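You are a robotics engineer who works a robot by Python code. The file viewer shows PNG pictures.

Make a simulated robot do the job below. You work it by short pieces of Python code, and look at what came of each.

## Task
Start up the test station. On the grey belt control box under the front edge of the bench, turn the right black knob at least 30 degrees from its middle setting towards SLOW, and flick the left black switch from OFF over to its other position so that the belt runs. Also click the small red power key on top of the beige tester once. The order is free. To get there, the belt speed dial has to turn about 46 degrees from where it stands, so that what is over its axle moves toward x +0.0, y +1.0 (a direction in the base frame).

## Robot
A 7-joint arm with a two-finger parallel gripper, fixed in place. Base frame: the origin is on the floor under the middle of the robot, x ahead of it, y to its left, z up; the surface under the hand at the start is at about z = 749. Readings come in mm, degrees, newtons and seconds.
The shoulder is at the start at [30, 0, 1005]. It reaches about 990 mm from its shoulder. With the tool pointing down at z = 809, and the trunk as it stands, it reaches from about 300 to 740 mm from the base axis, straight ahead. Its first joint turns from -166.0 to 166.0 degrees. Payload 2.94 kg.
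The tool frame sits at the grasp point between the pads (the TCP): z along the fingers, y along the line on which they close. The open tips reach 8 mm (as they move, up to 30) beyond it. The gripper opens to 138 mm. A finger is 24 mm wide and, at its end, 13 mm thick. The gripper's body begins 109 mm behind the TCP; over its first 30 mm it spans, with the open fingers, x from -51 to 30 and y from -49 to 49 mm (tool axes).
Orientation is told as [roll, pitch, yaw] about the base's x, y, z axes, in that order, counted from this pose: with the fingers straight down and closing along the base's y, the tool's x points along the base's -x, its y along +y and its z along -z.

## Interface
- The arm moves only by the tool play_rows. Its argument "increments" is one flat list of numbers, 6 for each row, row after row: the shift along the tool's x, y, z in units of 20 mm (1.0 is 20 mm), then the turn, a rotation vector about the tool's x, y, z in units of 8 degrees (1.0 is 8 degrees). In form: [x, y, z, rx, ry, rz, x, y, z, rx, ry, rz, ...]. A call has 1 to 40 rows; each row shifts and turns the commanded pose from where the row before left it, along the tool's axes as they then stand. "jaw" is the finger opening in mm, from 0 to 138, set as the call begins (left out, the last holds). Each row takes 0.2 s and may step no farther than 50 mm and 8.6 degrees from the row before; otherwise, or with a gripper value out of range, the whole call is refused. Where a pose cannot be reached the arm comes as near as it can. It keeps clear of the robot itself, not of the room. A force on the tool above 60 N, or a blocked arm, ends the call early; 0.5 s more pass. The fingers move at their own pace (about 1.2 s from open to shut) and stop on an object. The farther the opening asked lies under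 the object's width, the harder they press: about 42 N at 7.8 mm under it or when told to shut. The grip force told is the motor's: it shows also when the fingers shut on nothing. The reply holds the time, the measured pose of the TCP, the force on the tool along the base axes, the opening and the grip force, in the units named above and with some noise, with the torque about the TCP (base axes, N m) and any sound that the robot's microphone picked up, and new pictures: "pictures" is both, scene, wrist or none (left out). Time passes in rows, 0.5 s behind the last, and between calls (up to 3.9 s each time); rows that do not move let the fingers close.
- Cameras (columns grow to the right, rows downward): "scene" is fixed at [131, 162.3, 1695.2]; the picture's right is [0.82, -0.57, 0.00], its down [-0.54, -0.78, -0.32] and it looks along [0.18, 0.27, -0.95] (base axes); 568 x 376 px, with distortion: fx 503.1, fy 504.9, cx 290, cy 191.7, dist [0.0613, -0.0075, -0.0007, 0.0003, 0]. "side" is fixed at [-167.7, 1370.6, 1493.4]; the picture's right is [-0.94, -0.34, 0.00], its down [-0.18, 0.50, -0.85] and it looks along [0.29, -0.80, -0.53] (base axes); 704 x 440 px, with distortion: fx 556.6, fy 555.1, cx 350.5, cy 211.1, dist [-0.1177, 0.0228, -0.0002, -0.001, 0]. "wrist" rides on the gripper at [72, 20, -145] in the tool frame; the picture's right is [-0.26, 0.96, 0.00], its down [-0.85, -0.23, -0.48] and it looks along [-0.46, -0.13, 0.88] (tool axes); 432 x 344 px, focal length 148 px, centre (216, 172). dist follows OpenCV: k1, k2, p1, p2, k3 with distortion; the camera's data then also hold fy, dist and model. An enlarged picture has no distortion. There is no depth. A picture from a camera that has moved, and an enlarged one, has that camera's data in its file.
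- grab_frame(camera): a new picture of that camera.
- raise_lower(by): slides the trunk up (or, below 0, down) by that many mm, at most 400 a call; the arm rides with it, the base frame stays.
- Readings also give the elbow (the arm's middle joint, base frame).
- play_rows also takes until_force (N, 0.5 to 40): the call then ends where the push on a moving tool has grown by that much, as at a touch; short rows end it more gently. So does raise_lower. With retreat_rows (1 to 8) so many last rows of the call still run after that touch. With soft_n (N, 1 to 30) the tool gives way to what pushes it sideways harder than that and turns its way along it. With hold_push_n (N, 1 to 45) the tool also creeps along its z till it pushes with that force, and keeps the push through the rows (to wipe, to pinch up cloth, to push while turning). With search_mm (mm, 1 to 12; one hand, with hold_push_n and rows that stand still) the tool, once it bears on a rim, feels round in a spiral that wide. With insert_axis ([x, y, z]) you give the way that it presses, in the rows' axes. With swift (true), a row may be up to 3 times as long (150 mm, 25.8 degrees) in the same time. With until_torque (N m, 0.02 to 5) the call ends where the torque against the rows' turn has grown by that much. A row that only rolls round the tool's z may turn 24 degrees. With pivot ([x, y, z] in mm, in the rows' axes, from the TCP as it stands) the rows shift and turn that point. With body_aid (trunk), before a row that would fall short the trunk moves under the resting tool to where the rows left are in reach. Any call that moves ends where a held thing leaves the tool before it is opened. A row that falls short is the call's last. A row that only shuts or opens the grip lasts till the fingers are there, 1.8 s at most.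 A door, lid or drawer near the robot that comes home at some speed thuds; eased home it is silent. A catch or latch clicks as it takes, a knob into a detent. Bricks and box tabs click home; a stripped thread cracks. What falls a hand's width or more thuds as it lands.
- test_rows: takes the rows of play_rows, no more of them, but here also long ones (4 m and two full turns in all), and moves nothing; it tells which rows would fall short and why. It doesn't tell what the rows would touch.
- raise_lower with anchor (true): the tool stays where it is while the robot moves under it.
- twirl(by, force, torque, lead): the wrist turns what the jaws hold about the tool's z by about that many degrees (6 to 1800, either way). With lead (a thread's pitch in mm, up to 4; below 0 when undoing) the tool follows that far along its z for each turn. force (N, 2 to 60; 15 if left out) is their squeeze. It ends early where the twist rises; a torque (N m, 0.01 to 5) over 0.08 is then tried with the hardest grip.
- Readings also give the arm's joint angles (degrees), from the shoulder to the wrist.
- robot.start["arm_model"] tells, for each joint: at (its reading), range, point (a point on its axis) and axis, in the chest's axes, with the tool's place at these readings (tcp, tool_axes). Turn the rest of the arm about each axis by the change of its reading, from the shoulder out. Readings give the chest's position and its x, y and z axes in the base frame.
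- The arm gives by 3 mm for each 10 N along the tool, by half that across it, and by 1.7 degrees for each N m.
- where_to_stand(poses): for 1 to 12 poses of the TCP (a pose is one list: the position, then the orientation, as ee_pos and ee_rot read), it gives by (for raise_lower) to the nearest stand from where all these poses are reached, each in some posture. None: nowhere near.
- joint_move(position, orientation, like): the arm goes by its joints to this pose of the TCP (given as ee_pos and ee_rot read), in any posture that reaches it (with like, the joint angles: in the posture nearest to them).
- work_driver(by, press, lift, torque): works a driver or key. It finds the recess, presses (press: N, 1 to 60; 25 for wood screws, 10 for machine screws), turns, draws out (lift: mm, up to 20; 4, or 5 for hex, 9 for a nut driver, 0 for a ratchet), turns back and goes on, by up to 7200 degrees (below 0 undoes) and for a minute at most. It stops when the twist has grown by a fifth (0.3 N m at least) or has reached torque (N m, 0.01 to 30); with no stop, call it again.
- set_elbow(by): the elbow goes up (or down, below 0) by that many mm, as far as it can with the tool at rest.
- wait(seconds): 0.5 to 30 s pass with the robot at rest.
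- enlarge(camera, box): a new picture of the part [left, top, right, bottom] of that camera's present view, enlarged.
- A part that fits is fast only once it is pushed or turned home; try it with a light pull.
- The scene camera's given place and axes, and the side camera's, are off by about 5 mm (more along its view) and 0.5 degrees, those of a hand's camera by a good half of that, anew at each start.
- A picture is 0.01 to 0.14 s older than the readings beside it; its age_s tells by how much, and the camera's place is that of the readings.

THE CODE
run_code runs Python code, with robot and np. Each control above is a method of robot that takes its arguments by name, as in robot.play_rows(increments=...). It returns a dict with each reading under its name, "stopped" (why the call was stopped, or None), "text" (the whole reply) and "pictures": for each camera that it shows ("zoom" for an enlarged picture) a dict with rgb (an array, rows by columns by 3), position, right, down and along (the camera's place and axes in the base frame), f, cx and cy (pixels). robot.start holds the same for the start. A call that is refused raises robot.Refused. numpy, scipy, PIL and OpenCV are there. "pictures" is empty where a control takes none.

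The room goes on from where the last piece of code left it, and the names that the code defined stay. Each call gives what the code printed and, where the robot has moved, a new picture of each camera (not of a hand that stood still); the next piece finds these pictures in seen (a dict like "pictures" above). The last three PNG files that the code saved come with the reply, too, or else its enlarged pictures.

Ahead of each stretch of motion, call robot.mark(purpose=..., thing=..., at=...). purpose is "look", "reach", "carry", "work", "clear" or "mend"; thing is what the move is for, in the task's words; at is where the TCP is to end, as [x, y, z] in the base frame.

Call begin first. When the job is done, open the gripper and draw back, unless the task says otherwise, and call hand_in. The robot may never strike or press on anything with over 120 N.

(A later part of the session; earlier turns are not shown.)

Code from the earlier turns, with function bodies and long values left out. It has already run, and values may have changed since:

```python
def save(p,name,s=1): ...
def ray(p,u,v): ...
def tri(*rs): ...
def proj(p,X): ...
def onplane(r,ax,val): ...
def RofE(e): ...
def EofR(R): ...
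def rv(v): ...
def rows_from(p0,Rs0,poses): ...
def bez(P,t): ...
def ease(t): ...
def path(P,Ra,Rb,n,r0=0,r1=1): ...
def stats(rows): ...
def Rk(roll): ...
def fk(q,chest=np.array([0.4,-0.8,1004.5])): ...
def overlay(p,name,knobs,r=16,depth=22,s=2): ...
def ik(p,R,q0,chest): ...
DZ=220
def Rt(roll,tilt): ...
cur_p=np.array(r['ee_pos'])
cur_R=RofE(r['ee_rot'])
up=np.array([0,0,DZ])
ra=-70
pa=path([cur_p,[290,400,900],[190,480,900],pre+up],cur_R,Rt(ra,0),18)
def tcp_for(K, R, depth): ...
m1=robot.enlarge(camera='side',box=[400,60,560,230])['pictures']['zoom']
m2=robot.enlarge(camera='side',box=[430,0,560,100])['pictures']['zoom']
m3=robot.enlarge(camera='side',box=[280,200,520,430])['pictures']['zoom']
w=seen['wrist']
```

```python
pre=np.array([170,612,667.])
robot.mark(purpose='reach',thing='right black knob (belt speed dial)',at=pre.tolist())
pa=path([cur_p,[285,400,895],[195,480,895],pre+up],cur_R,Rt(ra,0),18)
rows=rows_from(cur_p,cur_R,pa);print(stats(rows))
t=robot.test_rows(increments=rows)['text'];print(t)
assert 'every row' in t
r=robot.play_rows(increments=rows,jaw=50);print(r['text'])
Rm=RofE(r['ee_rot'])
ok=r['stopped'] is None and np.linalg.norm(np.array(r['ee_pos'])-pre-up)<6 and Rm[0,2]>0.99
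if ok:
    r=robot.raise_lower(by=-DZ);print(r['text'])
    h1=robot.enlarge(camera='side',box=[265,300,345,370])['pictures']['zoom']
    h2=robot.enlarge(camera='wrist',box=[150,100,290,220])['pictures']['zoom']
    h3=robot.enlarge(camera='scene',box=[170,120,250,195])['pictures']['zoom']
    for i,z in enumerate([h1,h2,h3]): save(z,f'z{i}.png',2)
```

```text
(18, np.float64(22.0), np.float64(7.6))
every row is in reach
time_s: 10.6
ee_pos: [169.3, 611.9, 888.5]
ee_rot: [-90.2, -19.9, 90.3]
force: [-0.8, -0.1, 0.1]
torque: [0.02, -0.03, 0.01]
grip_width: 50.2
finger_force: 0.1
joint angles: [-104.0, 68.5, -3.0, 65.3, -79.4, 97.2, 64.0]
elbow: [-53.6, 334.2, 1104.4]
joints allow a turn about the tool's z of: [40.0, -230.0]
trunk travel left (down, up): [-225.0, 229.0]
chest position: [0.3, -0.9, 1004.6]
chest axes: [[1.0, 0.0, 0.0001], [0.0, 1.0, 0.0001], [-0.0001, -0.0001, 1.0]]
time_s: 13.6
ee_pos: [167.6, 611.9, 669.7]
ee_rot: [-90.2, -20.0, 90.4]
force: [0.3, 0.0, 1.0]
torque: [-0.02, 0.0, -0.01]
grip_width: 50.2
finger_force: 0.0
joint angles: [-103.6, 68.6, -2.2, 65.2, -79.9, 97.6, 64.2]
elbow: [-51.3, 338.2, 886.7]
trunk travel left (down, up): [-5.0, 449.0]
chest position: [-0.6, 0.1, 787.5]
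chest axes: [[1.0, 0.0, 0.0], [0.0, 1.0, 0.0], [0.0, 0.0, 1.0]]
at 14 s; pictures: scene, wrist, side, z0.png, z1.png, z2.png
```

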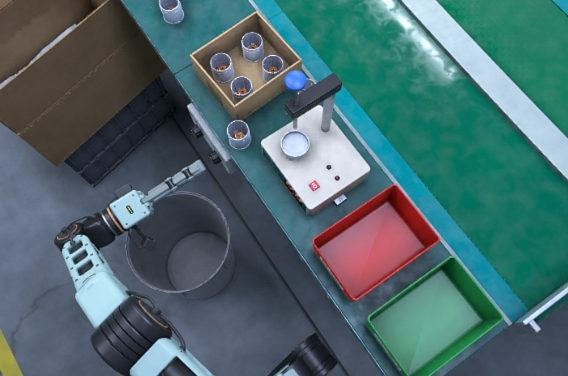

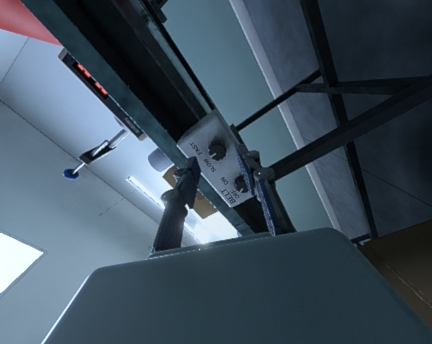

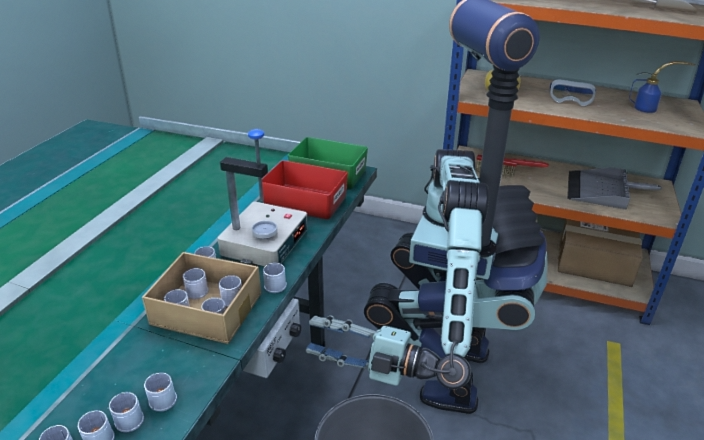

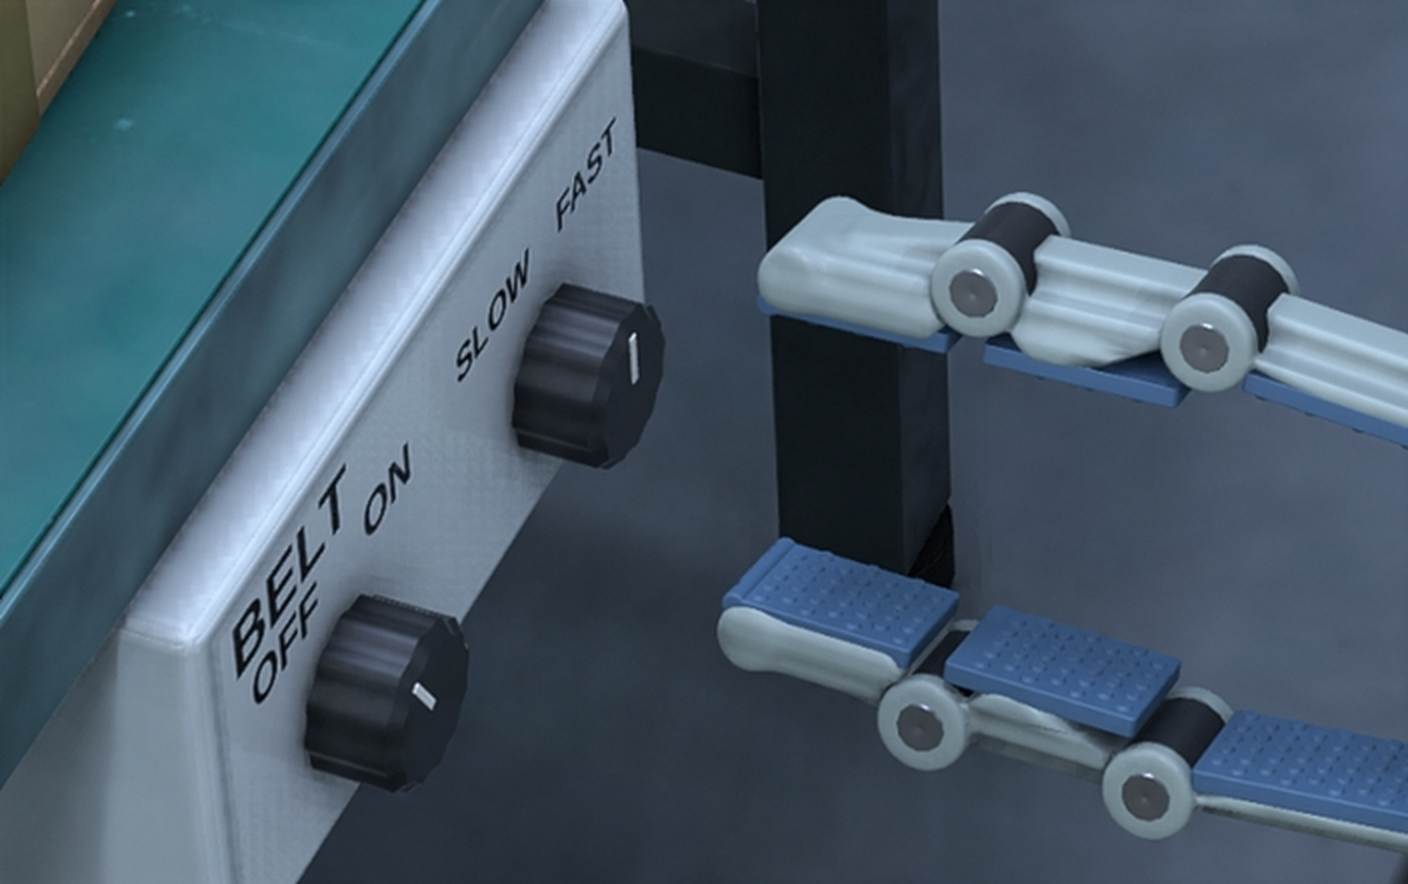

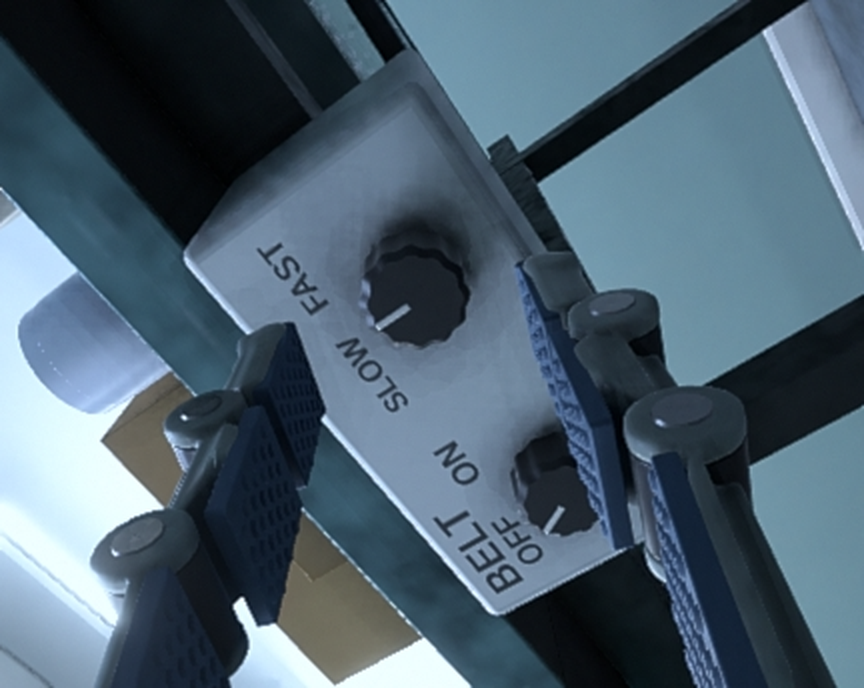

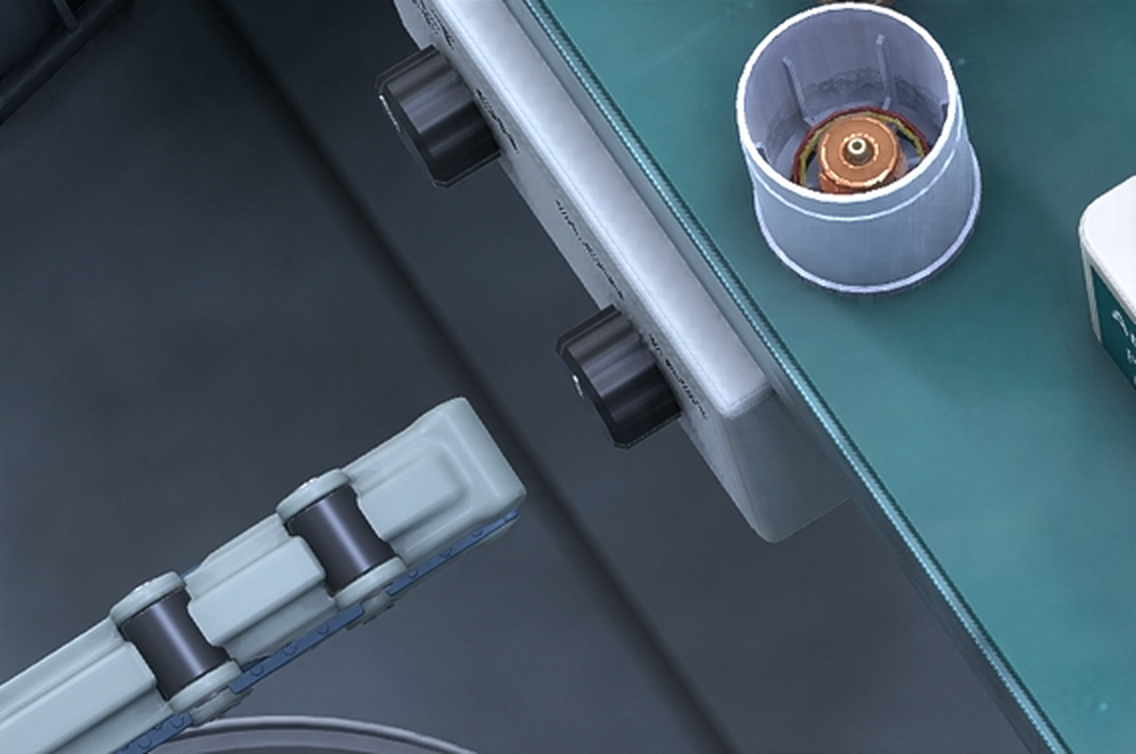

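```python
cp=np.array(r['ee_pos']);cR=RofE(r['ee_rot'])
def T(a,b): return tri(ray(h1,a[0]/2,a[1]/2),ray(h2,b[0]/2,b[1]/2))
print('R mark outer',T((632,335),(378,328)),'inner',T((634,383),(407,308)))
print('L mark outer',T((417,686),(547,532)),'inner',T((432,708),(561,509)))
print('R ctr',T((633,389),(416,301)),'L ctr',T((434,714),(564,501)))
print('text S',T((464,360),(398,402)),'F',T((563,213),(316,303)),'O of ON',T((376,513),(466,473)),'O of OFF',T((264,683),(531,553)))
print('lower pad tip corners',T((786,539),(517,265)))
for nm,loc in dict(a=[12,25,30],b=[-12,25,30],c=[12,-25,30],d=[-12,-25,30]).items():
    X=cp+cR@loc;print(nm,X.round(1),(proj(h1,X)*2).round(0),(proj(h2,X)*2).round(0),(proj(h3,X)*2).round(0))
print('side+scene hinge', tri(ray(h1,974/2,292/2),ray(h3,310/2,483/2)))
print('side+scene Rmark', tri(ray(h1,633/2,359/2),ray(h3,576/2,385/2)))
print('side+scene tip', tri(ray(h1,760/2,270/2),ray(h3,464/2,399/2)))
kk=robot.enlarge(camera='wrist',box=[190,130,262,202])['pictures']['zoom'];save(kk,'z0.png',3)
```

```text
R mark outer (array([223.4, 614.2, 680.7]), [0.2, 0.2]) inner (array([223.2, 614.5, 671.1]), [0.5, 0.5])
L mark outer (array([223.8, 695. , 678.3]), [0.1, 0.1]) inner (array([223.8, 690.9, 670.4]), [0.8, 0.8])
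R ctr (array([223.8, 614.2, 668.5]), [0.1, 0.1]) L ctr (array([224.2, 689.7, 668.1]), [1.2, 1.2])
text S (array([240.3, 641.8, 694.3]), [0.3, 0.3]) F (array([239.9, 604.2, 694.5]), [0.1, 0.1]) O of ON (array([240.4, 674.1, 691.2]), [0.5, 0.5]) O of OFF (array([240.9, 712.3, 690.9]), [0.7, 0.7])
lower pad tip corners (array([197.9, 611.7, 640.5]), [0.4, 0.4])
a [197.7 609.3 642.2] [792. 521.] [506. 262.] [480. 527.]
b [197.5 631.9 650.4] [737. 578.] [528. 360.] [421. 435.]
c [197.7 592.2 689.2] [823. 250.] [284. 319.] [485. 509.]
d [197.5 614.8 697.4] [768. 303.] [318. 411.] [423. 414.]
side+scene hinge (array([166.1, 609.7, 706.2]), [3.3, 3.3])
side+scene Rmark (array([227.5, 611.9, 672.8]), [2.7, 2.7])
side+scene tip (array([203.6, 610.7, 699.8]), [2.7, 2.7])
at 14 s; pictures: z0.png
```

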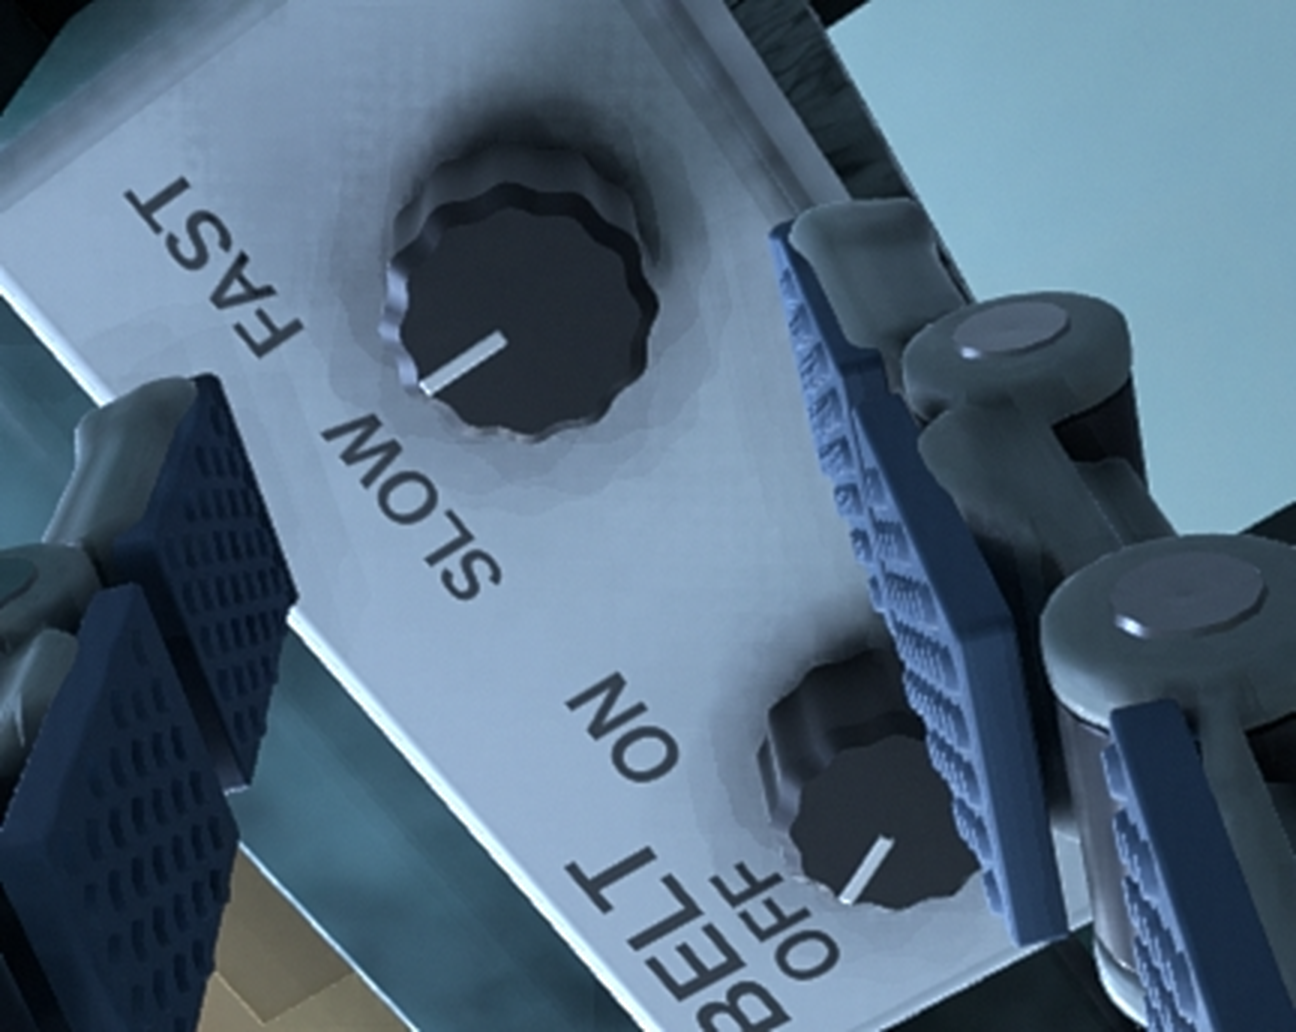

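```python
def onp_corr(p,uv,X,s):
    o,d=ray(p,uv[0]/s,uv[1]/s); return o+d*(X-o[0])/d[0]
# wrist-camera bias from the two pad corners
bias=np.mean([onp_corr(h2,(517,265),197.6,2)-(cp+cR@[11.5,25,30]),onp_corr(h2,(291,324),197.6,2)-(cp+cR@[11.5,-25,30])],axis=0);print('bias',bias.round(1))
pts=np.array([onp_corr(kk,uv,225.5,3) for uv in [(512,184),(585,195),(637,243),(657,308),(640,375),(596,425),(535,443),(465,432),(412,395),(381,333),(388,262),(440,203)]])
print(pts.mean(0).round(1),np.linalg.norm(pts-pts.mean(0),axis=1).round(1),(pts.mean(0)-bias).round(1))
KR=np.array([223.7,612.8,670.2]);KL=np.array([223.7,688.8,670.2])
goal=np.array([207.3,KR[1],KR[2]])
robot.mark(purpose='reach',thing='right black knob (belt speed dial)',at=goal.tolist())
pa=[(np.array([x,KR[1],KR[2]]),Rt(ra,0)) for x in (178,190,199,204.5,207.3)]
r=robot.play_rows(increments=rows_from(cp,cR,pa));print(r['text'])
def looks():
    a=robot.enlarge(camera='side',box=[265,305,330,370])['pictures']['zoom']
    b=robot.enlarge(camera='wrist',box=[170,120,280,215])['pictures']['zoom']
    c=robot.enlarge(camera='scene',box=[175,115,245,185])['pictures']['zoom']
    for i,z in enumerate([a,b,c]): save(z,f'z{i}.png',2)
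    return a,b,c
h1,h2,h3=looks()
```

```text
bias [-0.1  1.4 -1.2]
[225.5 614.2 668.8] [14.  14.3 14.  13.8 13.7 14.1 13.9 13.8 13.9 14.2 14.6 14.5] [225.6 612.8 670. ]
time_s: 14.8
ee_pos: [208.2, 610.9, 671.1]
ee_rot: [-89.8, -20.3, 89.6]
force: [0.3, -0.4, -0.3]
torque: [0.0, -0.02, 0.01]
grip_width: 49.9
finger_force: 0.0
joint angles: [-100.6, 67.7, -3.5, 66.7, -80.9, 94.3, 64.8]
elbow: [-31.7, 342.9, 893.4]
joints allow a turn about the tool's z of: [100.0, -230.0]
trunk travel left (down, up): [-5.0, 449.0]
chest position: [-0.6, 0.1, 787.5]
chest axes: [[1.0, 0.0, 0.0], [0.0, 1.0, 0.0001], [0.0, -0.0001, 1.0]]
at 15 s; pictures: scene, wrist, side, z0.png, z1.png, z2.png
```

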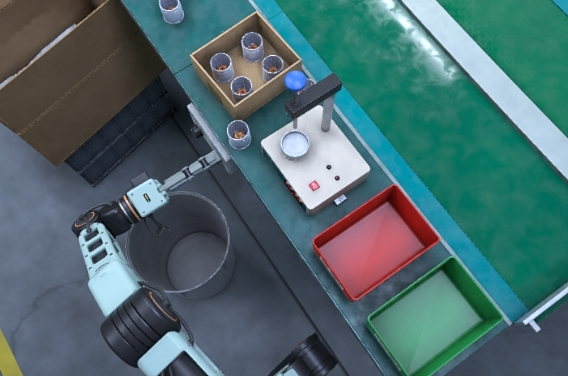

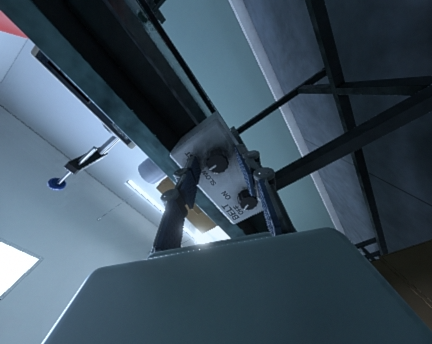

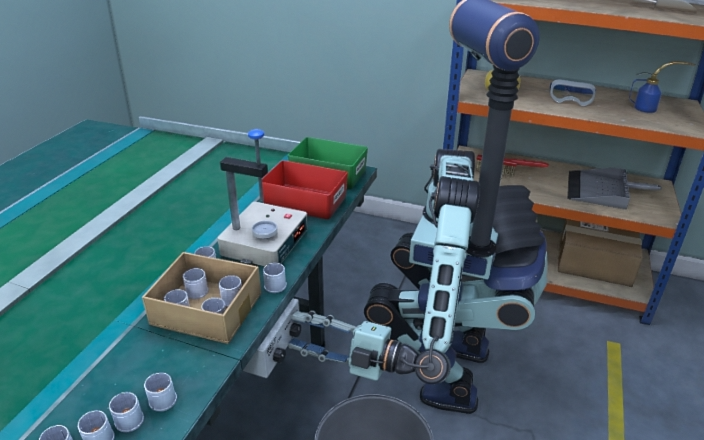

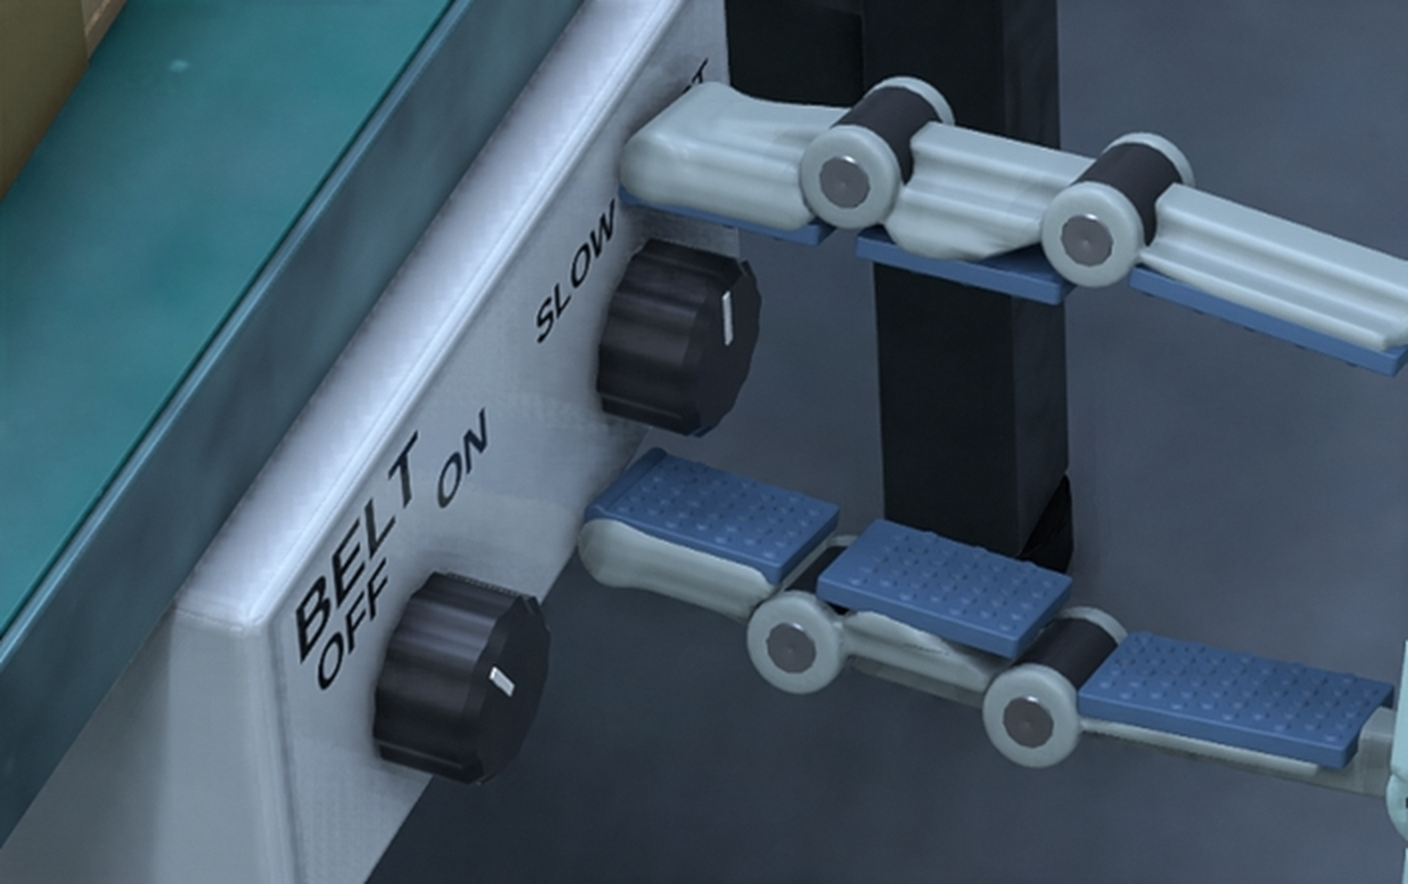

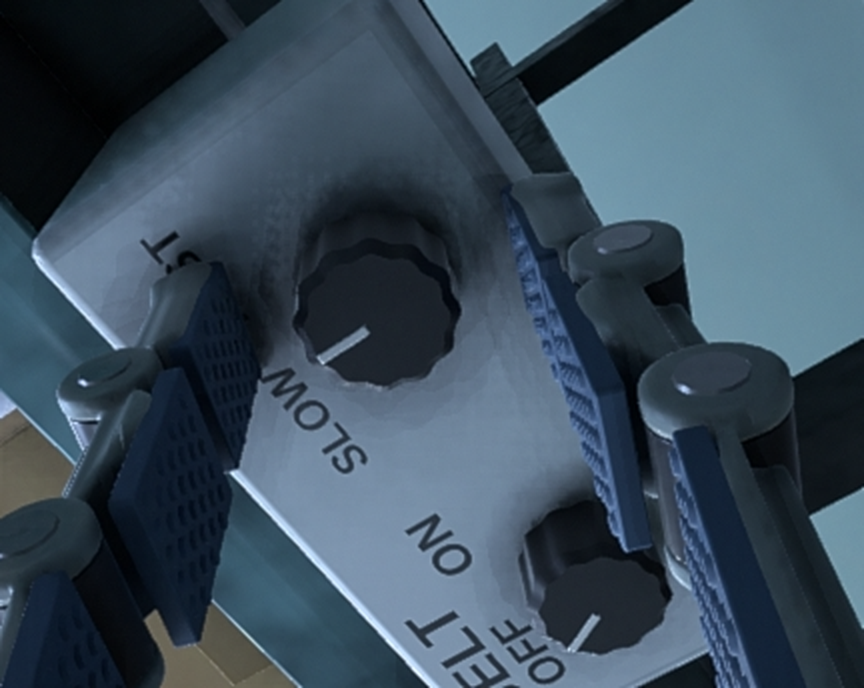

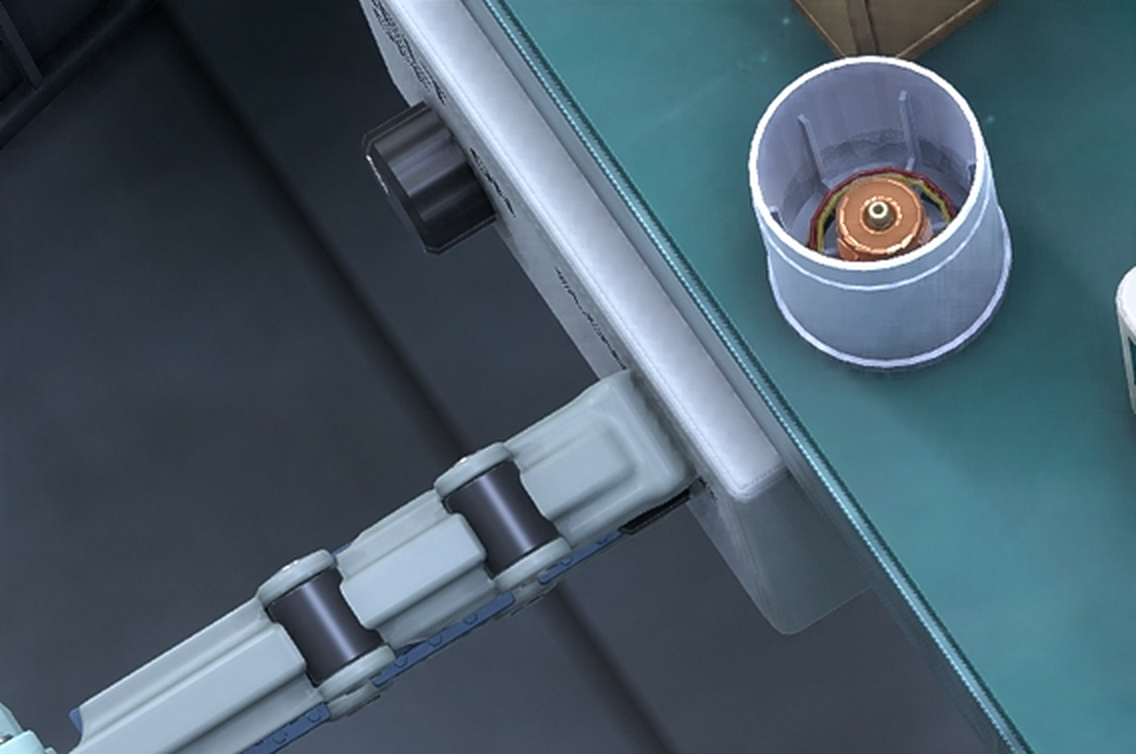

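```python
cp=np.array(r['ee_pos']);cR=RofE(r['ee_rot'])
robot.mark(purpose='work',thing='right black knob (belt speed dial)',at=goal.tolist())
rows=rows_from(cp,cR,[(np.array([207.6,612.6,670.2]),cR)])+[0]*12
r=robot.play_rows(increments=rows,jaw=24);print(r['text'])
if 24.5<r['grip_width']<32 and np.linalg.norm(r['force'])<15:
    rows=[]
    for a in (4,7,7.5,7.5,7.5,7.5,6): rows+=[0,0,0,0,0,-a/8]
    r=robot.play_rows(increments=rows,until_torque=0.5);print(r['text'])
h1,h2,h3=looks()
```

```text
time_s: 15.9
ee_pos: [208.0, 614.2, 670.6]
ee_rot: [-90.2, -20.3, 89.5]
force: [-0.6, -3.9, 4.5]
mean force: [0.54, -3.44, 4.38]
torque: [-0.05, -0.05, -0.04]
grip_width: 27.4
finger_force: 16.6
joint angles: [-100.7, 68.5, -3.7, 65.5, -80.8, 94.9, 64.3]
elbow: [-32.1, 340.8, 885.0]
joints allow a turn about the tool's z of: [100.0, -230.0]
trunk travel left (down, up): [-5.0, 449.0]
chest position: [-0.7, -0.2, 787.5]
chest axes: [[1.0, 0.0, 0.0002], [0.0, 1.0, 0.0007], [-0.0002, -0.0007, 1.0]]
time_s: 17.9
ee_pos: [207.8, 611.3, 669.3]
ee_rot: [-90.0, 27.1, 89.6]
force: [1.7, -2.0, 3.3]
torque: [-0.02, -0.18, 0.01]
grip_width: 27.4
finger_force: 16.8
joint angles: [-100.1, 68.3, -2.6, 65.9, -81.7, 95.2, 17.3]
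elbow: [-30.8, 339.8, 889.1]
joints allow a turn about the tool's z of: [150.0, -190.0]
trunk travel left (down, up): [-5.0, 449.0]
chest position: [-0.6, -0.1, 787.5]
chest axes: [[1.0, 0.0, 0.0], [0.0, 1.0, 0.0004], [0.0, -0.0004, 1.0]]
at 18 s; pictures: scene, wrist, side, z0.png, z1.png, z2.png
```

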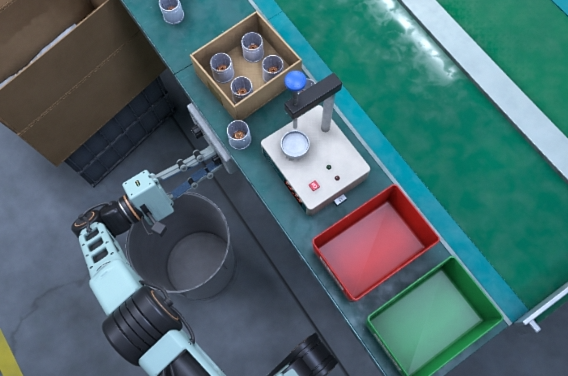

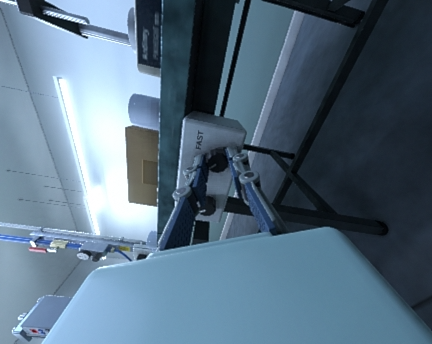

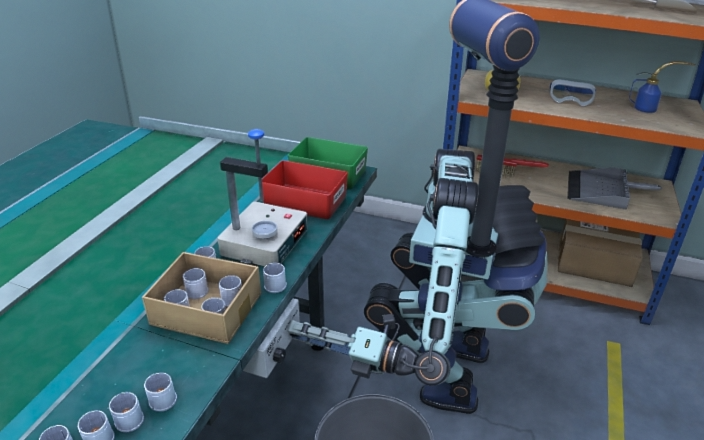

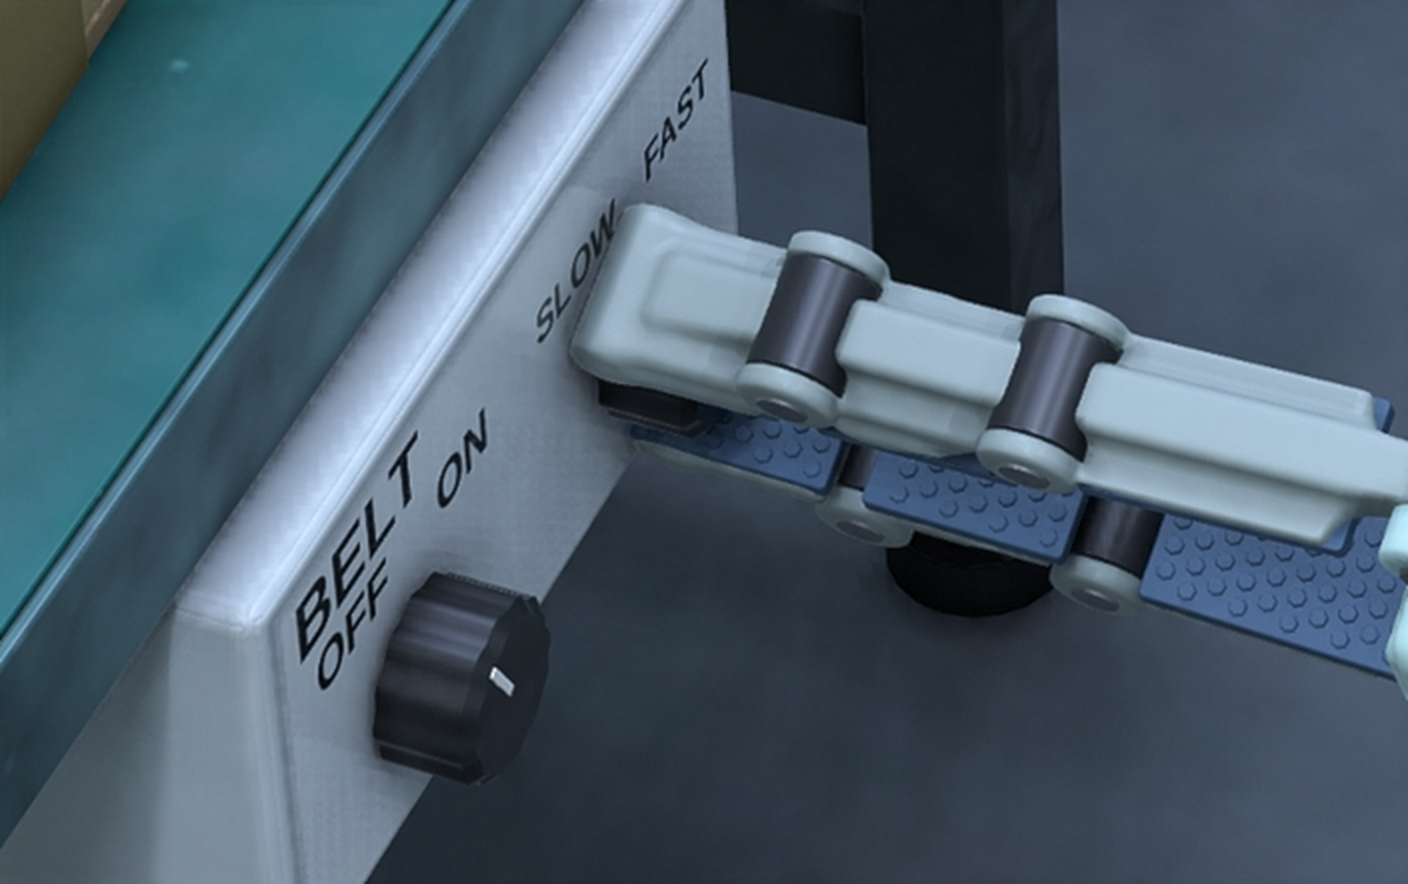

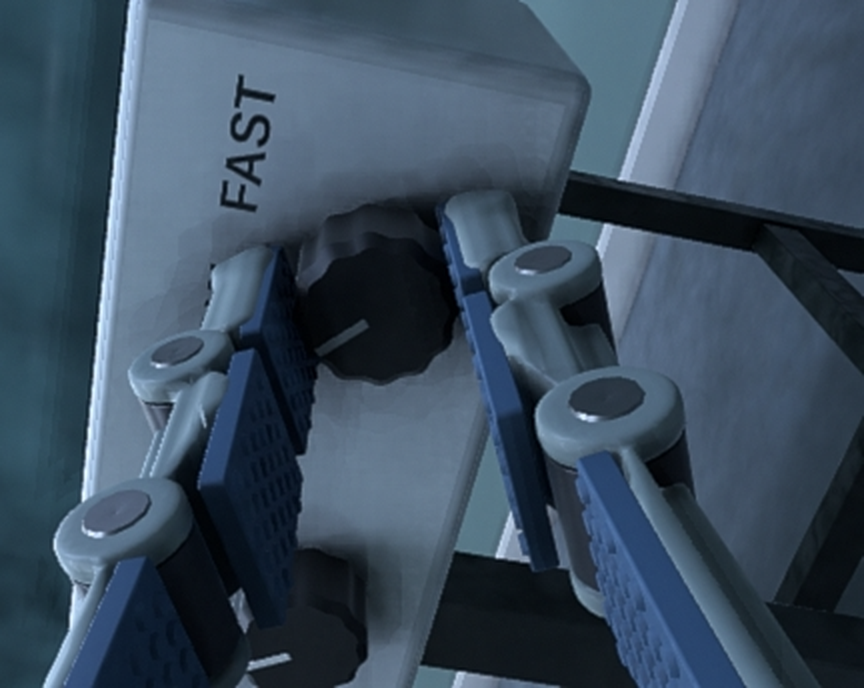

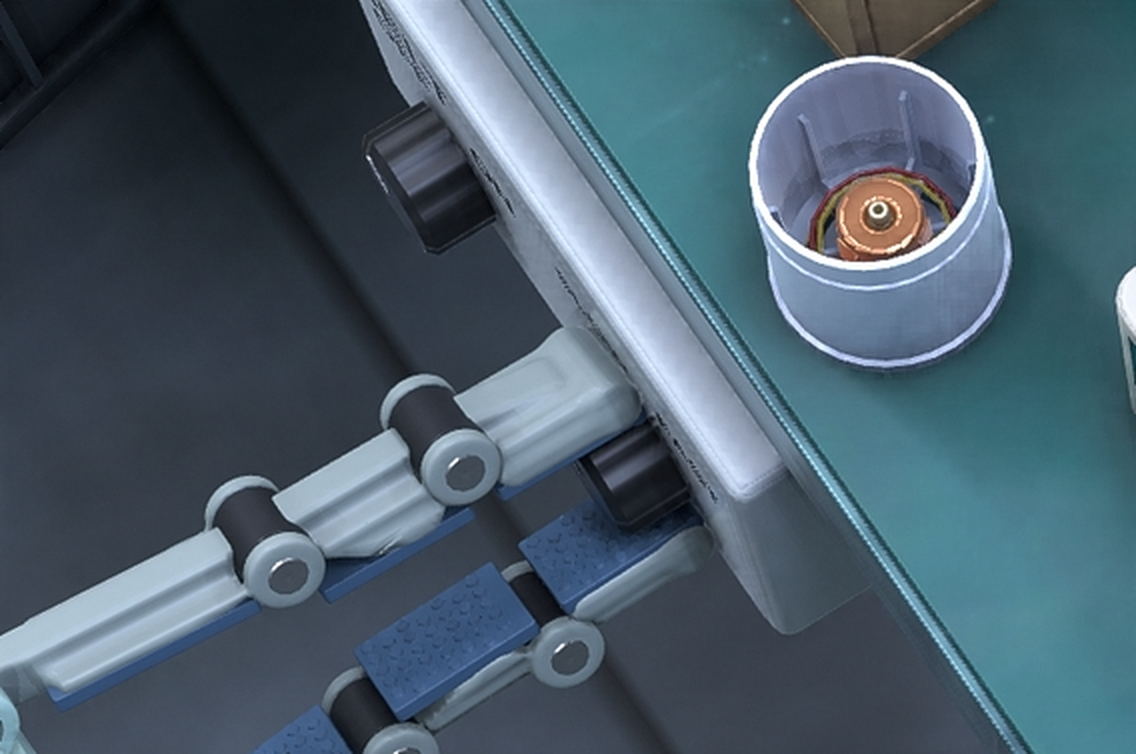

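```python
def ang(p,o,i,s=2,X=223.7):
    a=onp_corr(p,o,X,s);b=onp_corr(p,i,X,s);return round(float(np.degrees(np.arctan2(a[1]-b[1],a[2]-b[2]))),1),a.round(1),b.round(1)
print('R now',ang(h2,(319,352),(366,323)),'R before',ang(kk,(426,389),(502,337),3),'L',ang(kk,(845,901),(888,840),3))
cp=np.array(r['ee_pos']);cR=RofE(r['ee_rot'])
rb=-117
KL=np.array([223.7,688.6,669.8])
RL=Rt(rb,8)
gL=tcp_for(KL,RL,12.5);print(gL)
preL=gL-[32,0,0]
back=[(cp+[-3,0,0],cR),(cp+[-12,0,0],cR)]
mid=path([cp+[-12,0,0],cp+[-38,0,0],preL+[-8,-25,0],preL],cR,RL,7,0.2,1)
ins=[(gL-[d,0,0],RL) for d in (20,10,3.5,0)]
for p,R in back+mid+ins: print(p.round(1),(p+30*R[:,2]).round(1))
turn=[(tcp_for(KL,Rt(rb+a,8),12.5),Rt(rb+a,8)) for a in range(6,67,6)]
print(robot.test_rows(increments=rows_from(cp,cR,back+mid+ins+turn))['text'])
```

```text
R now (46.0, array([223.7, 622.2, 676.1]), array([223.7, 615.3, 669.4])) R before (1.0, array([223.7, 614.3, 680.7]), array([223.7, 614.2, 671.1])) L (28.6, array([223.7, 694.7, 678.8]), array([223.7, 690.1, 670.4]))
[206.49195794 684.87987577 671.69549797]
[204.8 611.3 669.3] [234.8 611.1 669.3]
[195.8 611.3 669.3] [225.8 611.1 669.3]
[188.7 612.7 669.4] [218.7 612.5 669.4]
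[180.8 618.8 669.7] [210.7 618.9 669.5]
[174.4 630.9 670.2] [204.4 631.7 669.7]
[171.1 647.1 670.8] [201.1 648.7 669.9]
[170.8 663.6 671.3] [200.7 666.1 670.1]
[172.5 676.8 671.6] [202.2 680.  670. ]
[174.5 684.9 671.7] [204.2 688.6 669.8]
[186.5 684.9 671.7] [216.2 688.6 669.8]
[196.5 684.9 671.7] [226.2 688.6 669.8]
[203.  684.9 671.7] [232.7 688.6 669.8]
[206.5 684.9 671.7] [236.2 688.6 669.8]
every row is in reach
at 18 s; pictures: scene, wrist, side
```

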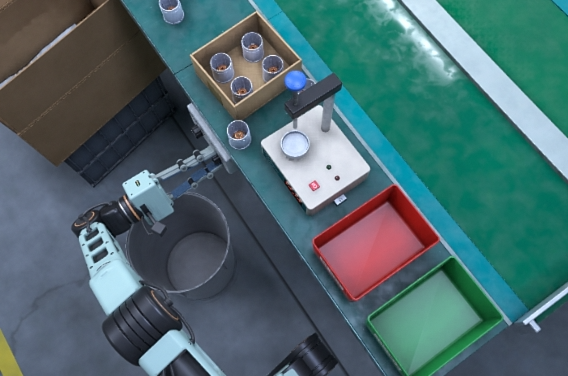

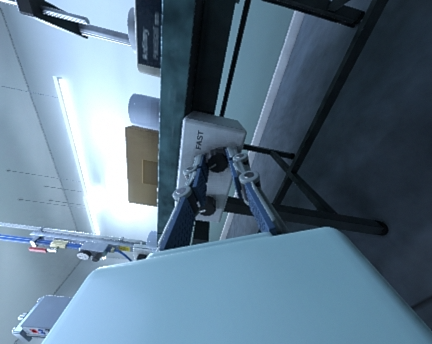

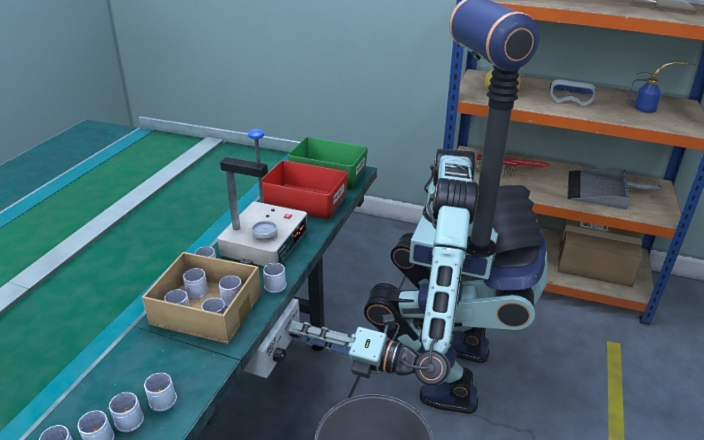

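```python
robot.mark(purpose='clear',thing='right black knob (belt speed dial)',at=cp.tolist())
r=robot.play_rows(increments=[0]*6,jaw=50);print(r['ee_pos'],r['grip_width'],r['force'])
assert r['grip_width']>42
cp=np.array(r['ee_pos']);cR=RofE(r['ee_rot'])
robot.mark(purpose='reach',thing='left black switch (belt OFF/ON)',at=gL.tolist())
ins=[(gL-[d,0,0],RL) for d in (20,10,4,0.5)]
rows=rows_from(cp,cR,back+mid+ins);print(stats(rows))
r=robot.play_rows(increments=rows);print(r['text'])
h1,h2,h3=looks()
```

```text
[207.6, 613.3, 668.0] 50.0 [0.0, -0.8, 0.1]
(13, np.float64(16.5), np.float64(1.8))
time_s: 21.4
ee_pos: [205.9, 685.7, 672.3]
ee_rot: [-86.3, 26.8, 99.0]
force: [-0.2, -0.1, -0.4]
torque: [0.05, 0.01, -0.02]
grip_width: 50.2
finger_force: 0.4
joint angles: [-99.4, 72.2, -2.8, 53.5, -84.5, 87.6, 8.8]
elbow: [-25.5, 347.6, 865.1]
joints allow a turn about the tool's z of: [160.0, -180.0]
trunk travel left (down, up): [-5.0, 449.0]
chest position: [-0.6, 0.1, 787.5]
chest axes: [[1.0, 0.0, 0.0], [0.0, 1.0, 0.0], [0.0, 0.0, 1.0]]
at 21 s; pictures: scene, wrist, side, z0.png, z1.png, z2.png
```

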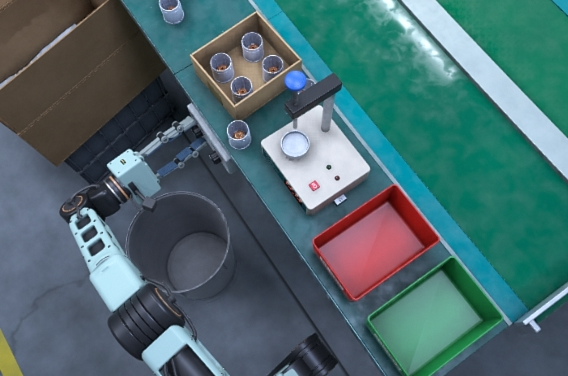

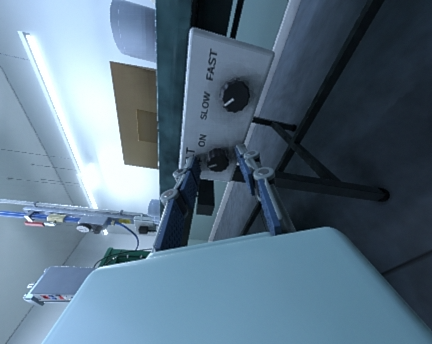

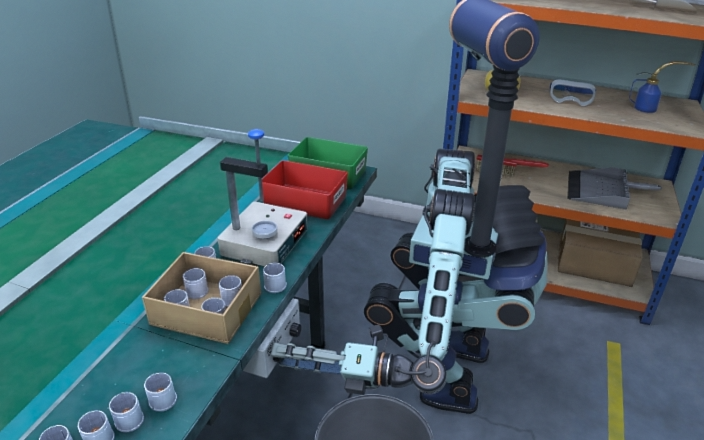

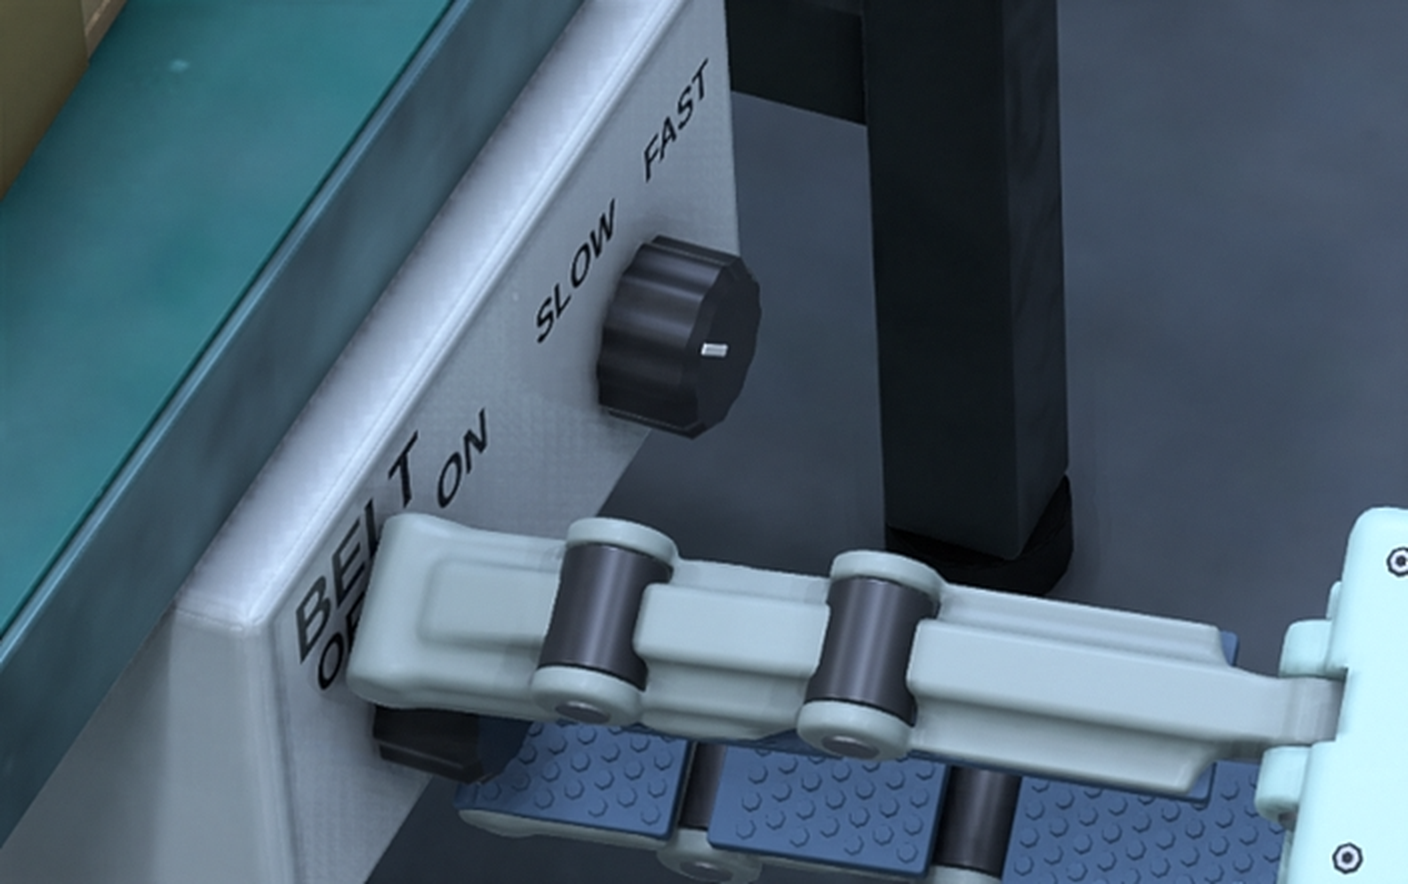

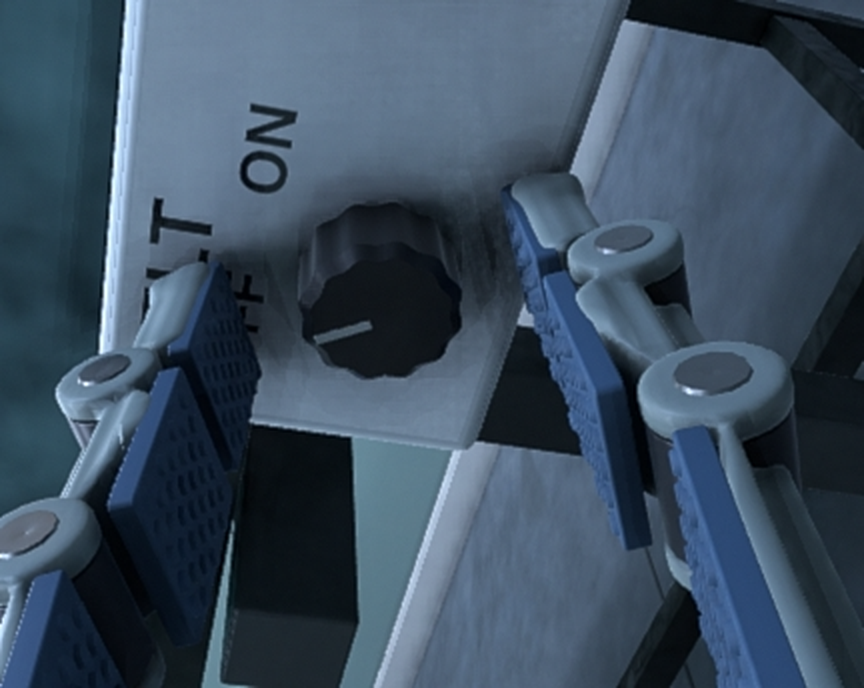

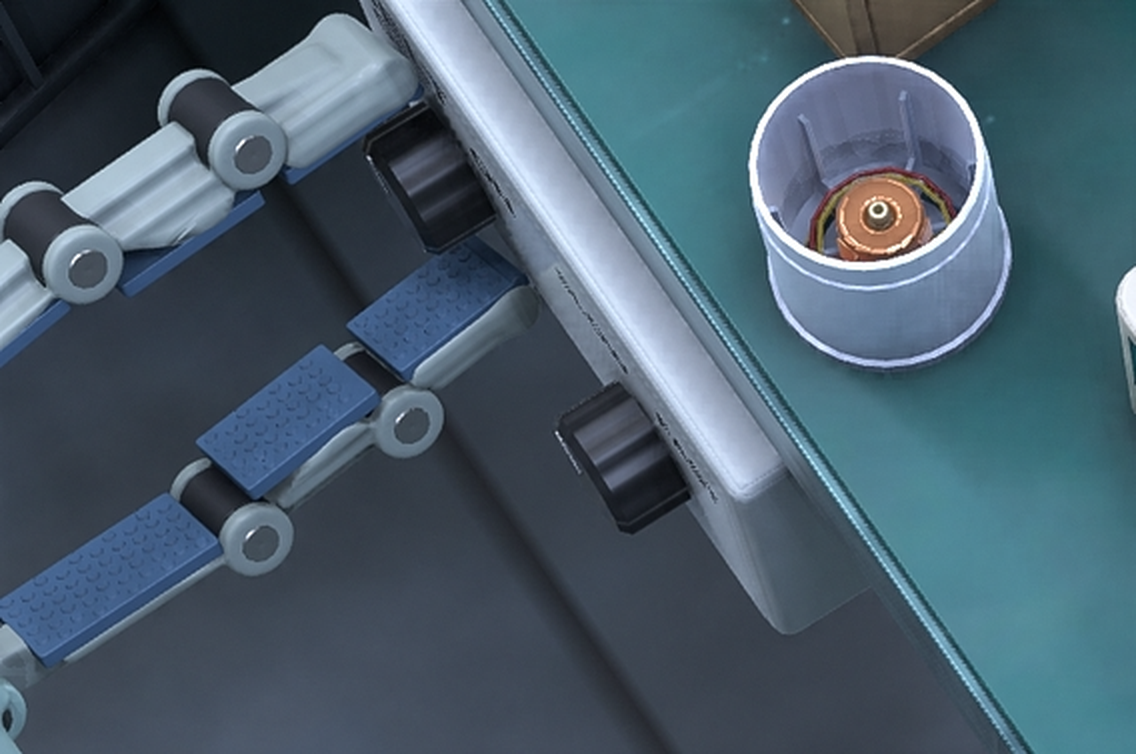

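```python
cp=np.array(r['ee_pos']);cR=RofE(r['ee_rot'])
def turn_poses(p,R,K,angs): return [(K+rv([a,0,0])@(p-K),rv([a,0,0])@R) for a in angs]
KL=np.array([223.7,689.0,670.0])
angs=[4,11,18.5,26,33.5,41,48,54,58]
robot.mark(purpose='work',thing='left black switch (belt OFF/ON)',at=turn_poses(cp,cR,KL,angs)[-1][0].round(1).tolist())
r=robot.play_rows(increments=[0]*6,jaw=23);print(r['text'])
if 24.5<r['grip_width']<32 and np.linalg.norm(r['force'])<15:
    rows=rows_from(cp,cR,turn_poses(cp,cR,KL,angs));print(stats(rows))
    r=robot.play_rows(increments=rows,until_torque=0.5);print(r['text'])
h1,h2,h3=looks()
```

```text
time_s: 23.0
ee_pos: [205.5, 686.1, 672.1]
ee_rot: [-86.2, 26.8, 99.1]
force: [0.3, -0.3, 0.4]
mean force: [0.25, -0.32, 0.06]
torque: [-0.01, 0.06, -0.03]
grip_width: 28.2
finger_force: 24.4
joint angles: [-99.4, 72.2, -2.7, 53.4, -84.4, 87.6, 8.7]
elbow: [-25.5, 347.6, 865.1]
joints allow a turn about the tool's z of: [160.0, -180.0]
trunk travel left (down, up): [-5.0, 449.0]
chest position: [-0.5, 0.3, 787.5]
chest axes: [[1.0, 0.0, -0.0002], [0.0, 1.0, -0.0005], [0.0002, 0.0005, 1.0]]
(9, np.float64(0.5), np.float64(7.5))
time_s: 25.3
ee_pos: [204.7, 686.2, 669.2]
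ee_rot: [-94.7, -30.4, 99.3]
force: [-0.4, -0.8, -0.1]
torque: [0.01, 0.22, 0.09]
grip_width: 28.2
finger_force: 24.2
joint angles: [-100.6, 77.8, -5.9, 49.0, -87.2, 91.1, 67.2]
elbow: [-33.2, 354.6, 829.0]
joints allow a turn about the tool's z of: [100.0, -240.0]
trunk travel left (down, up): [-5.0, 449.0]
chest position: [0.4, -0.3, 787.9]
chest axes: [[1.0, 0.0, -0.0001], [0.0, 1.0, -0.0002], [0.0001, 0.0002, 1.0]]
at 25 s; pictures: scene, wrist, side, z0.png, z1.png, z2.png
```

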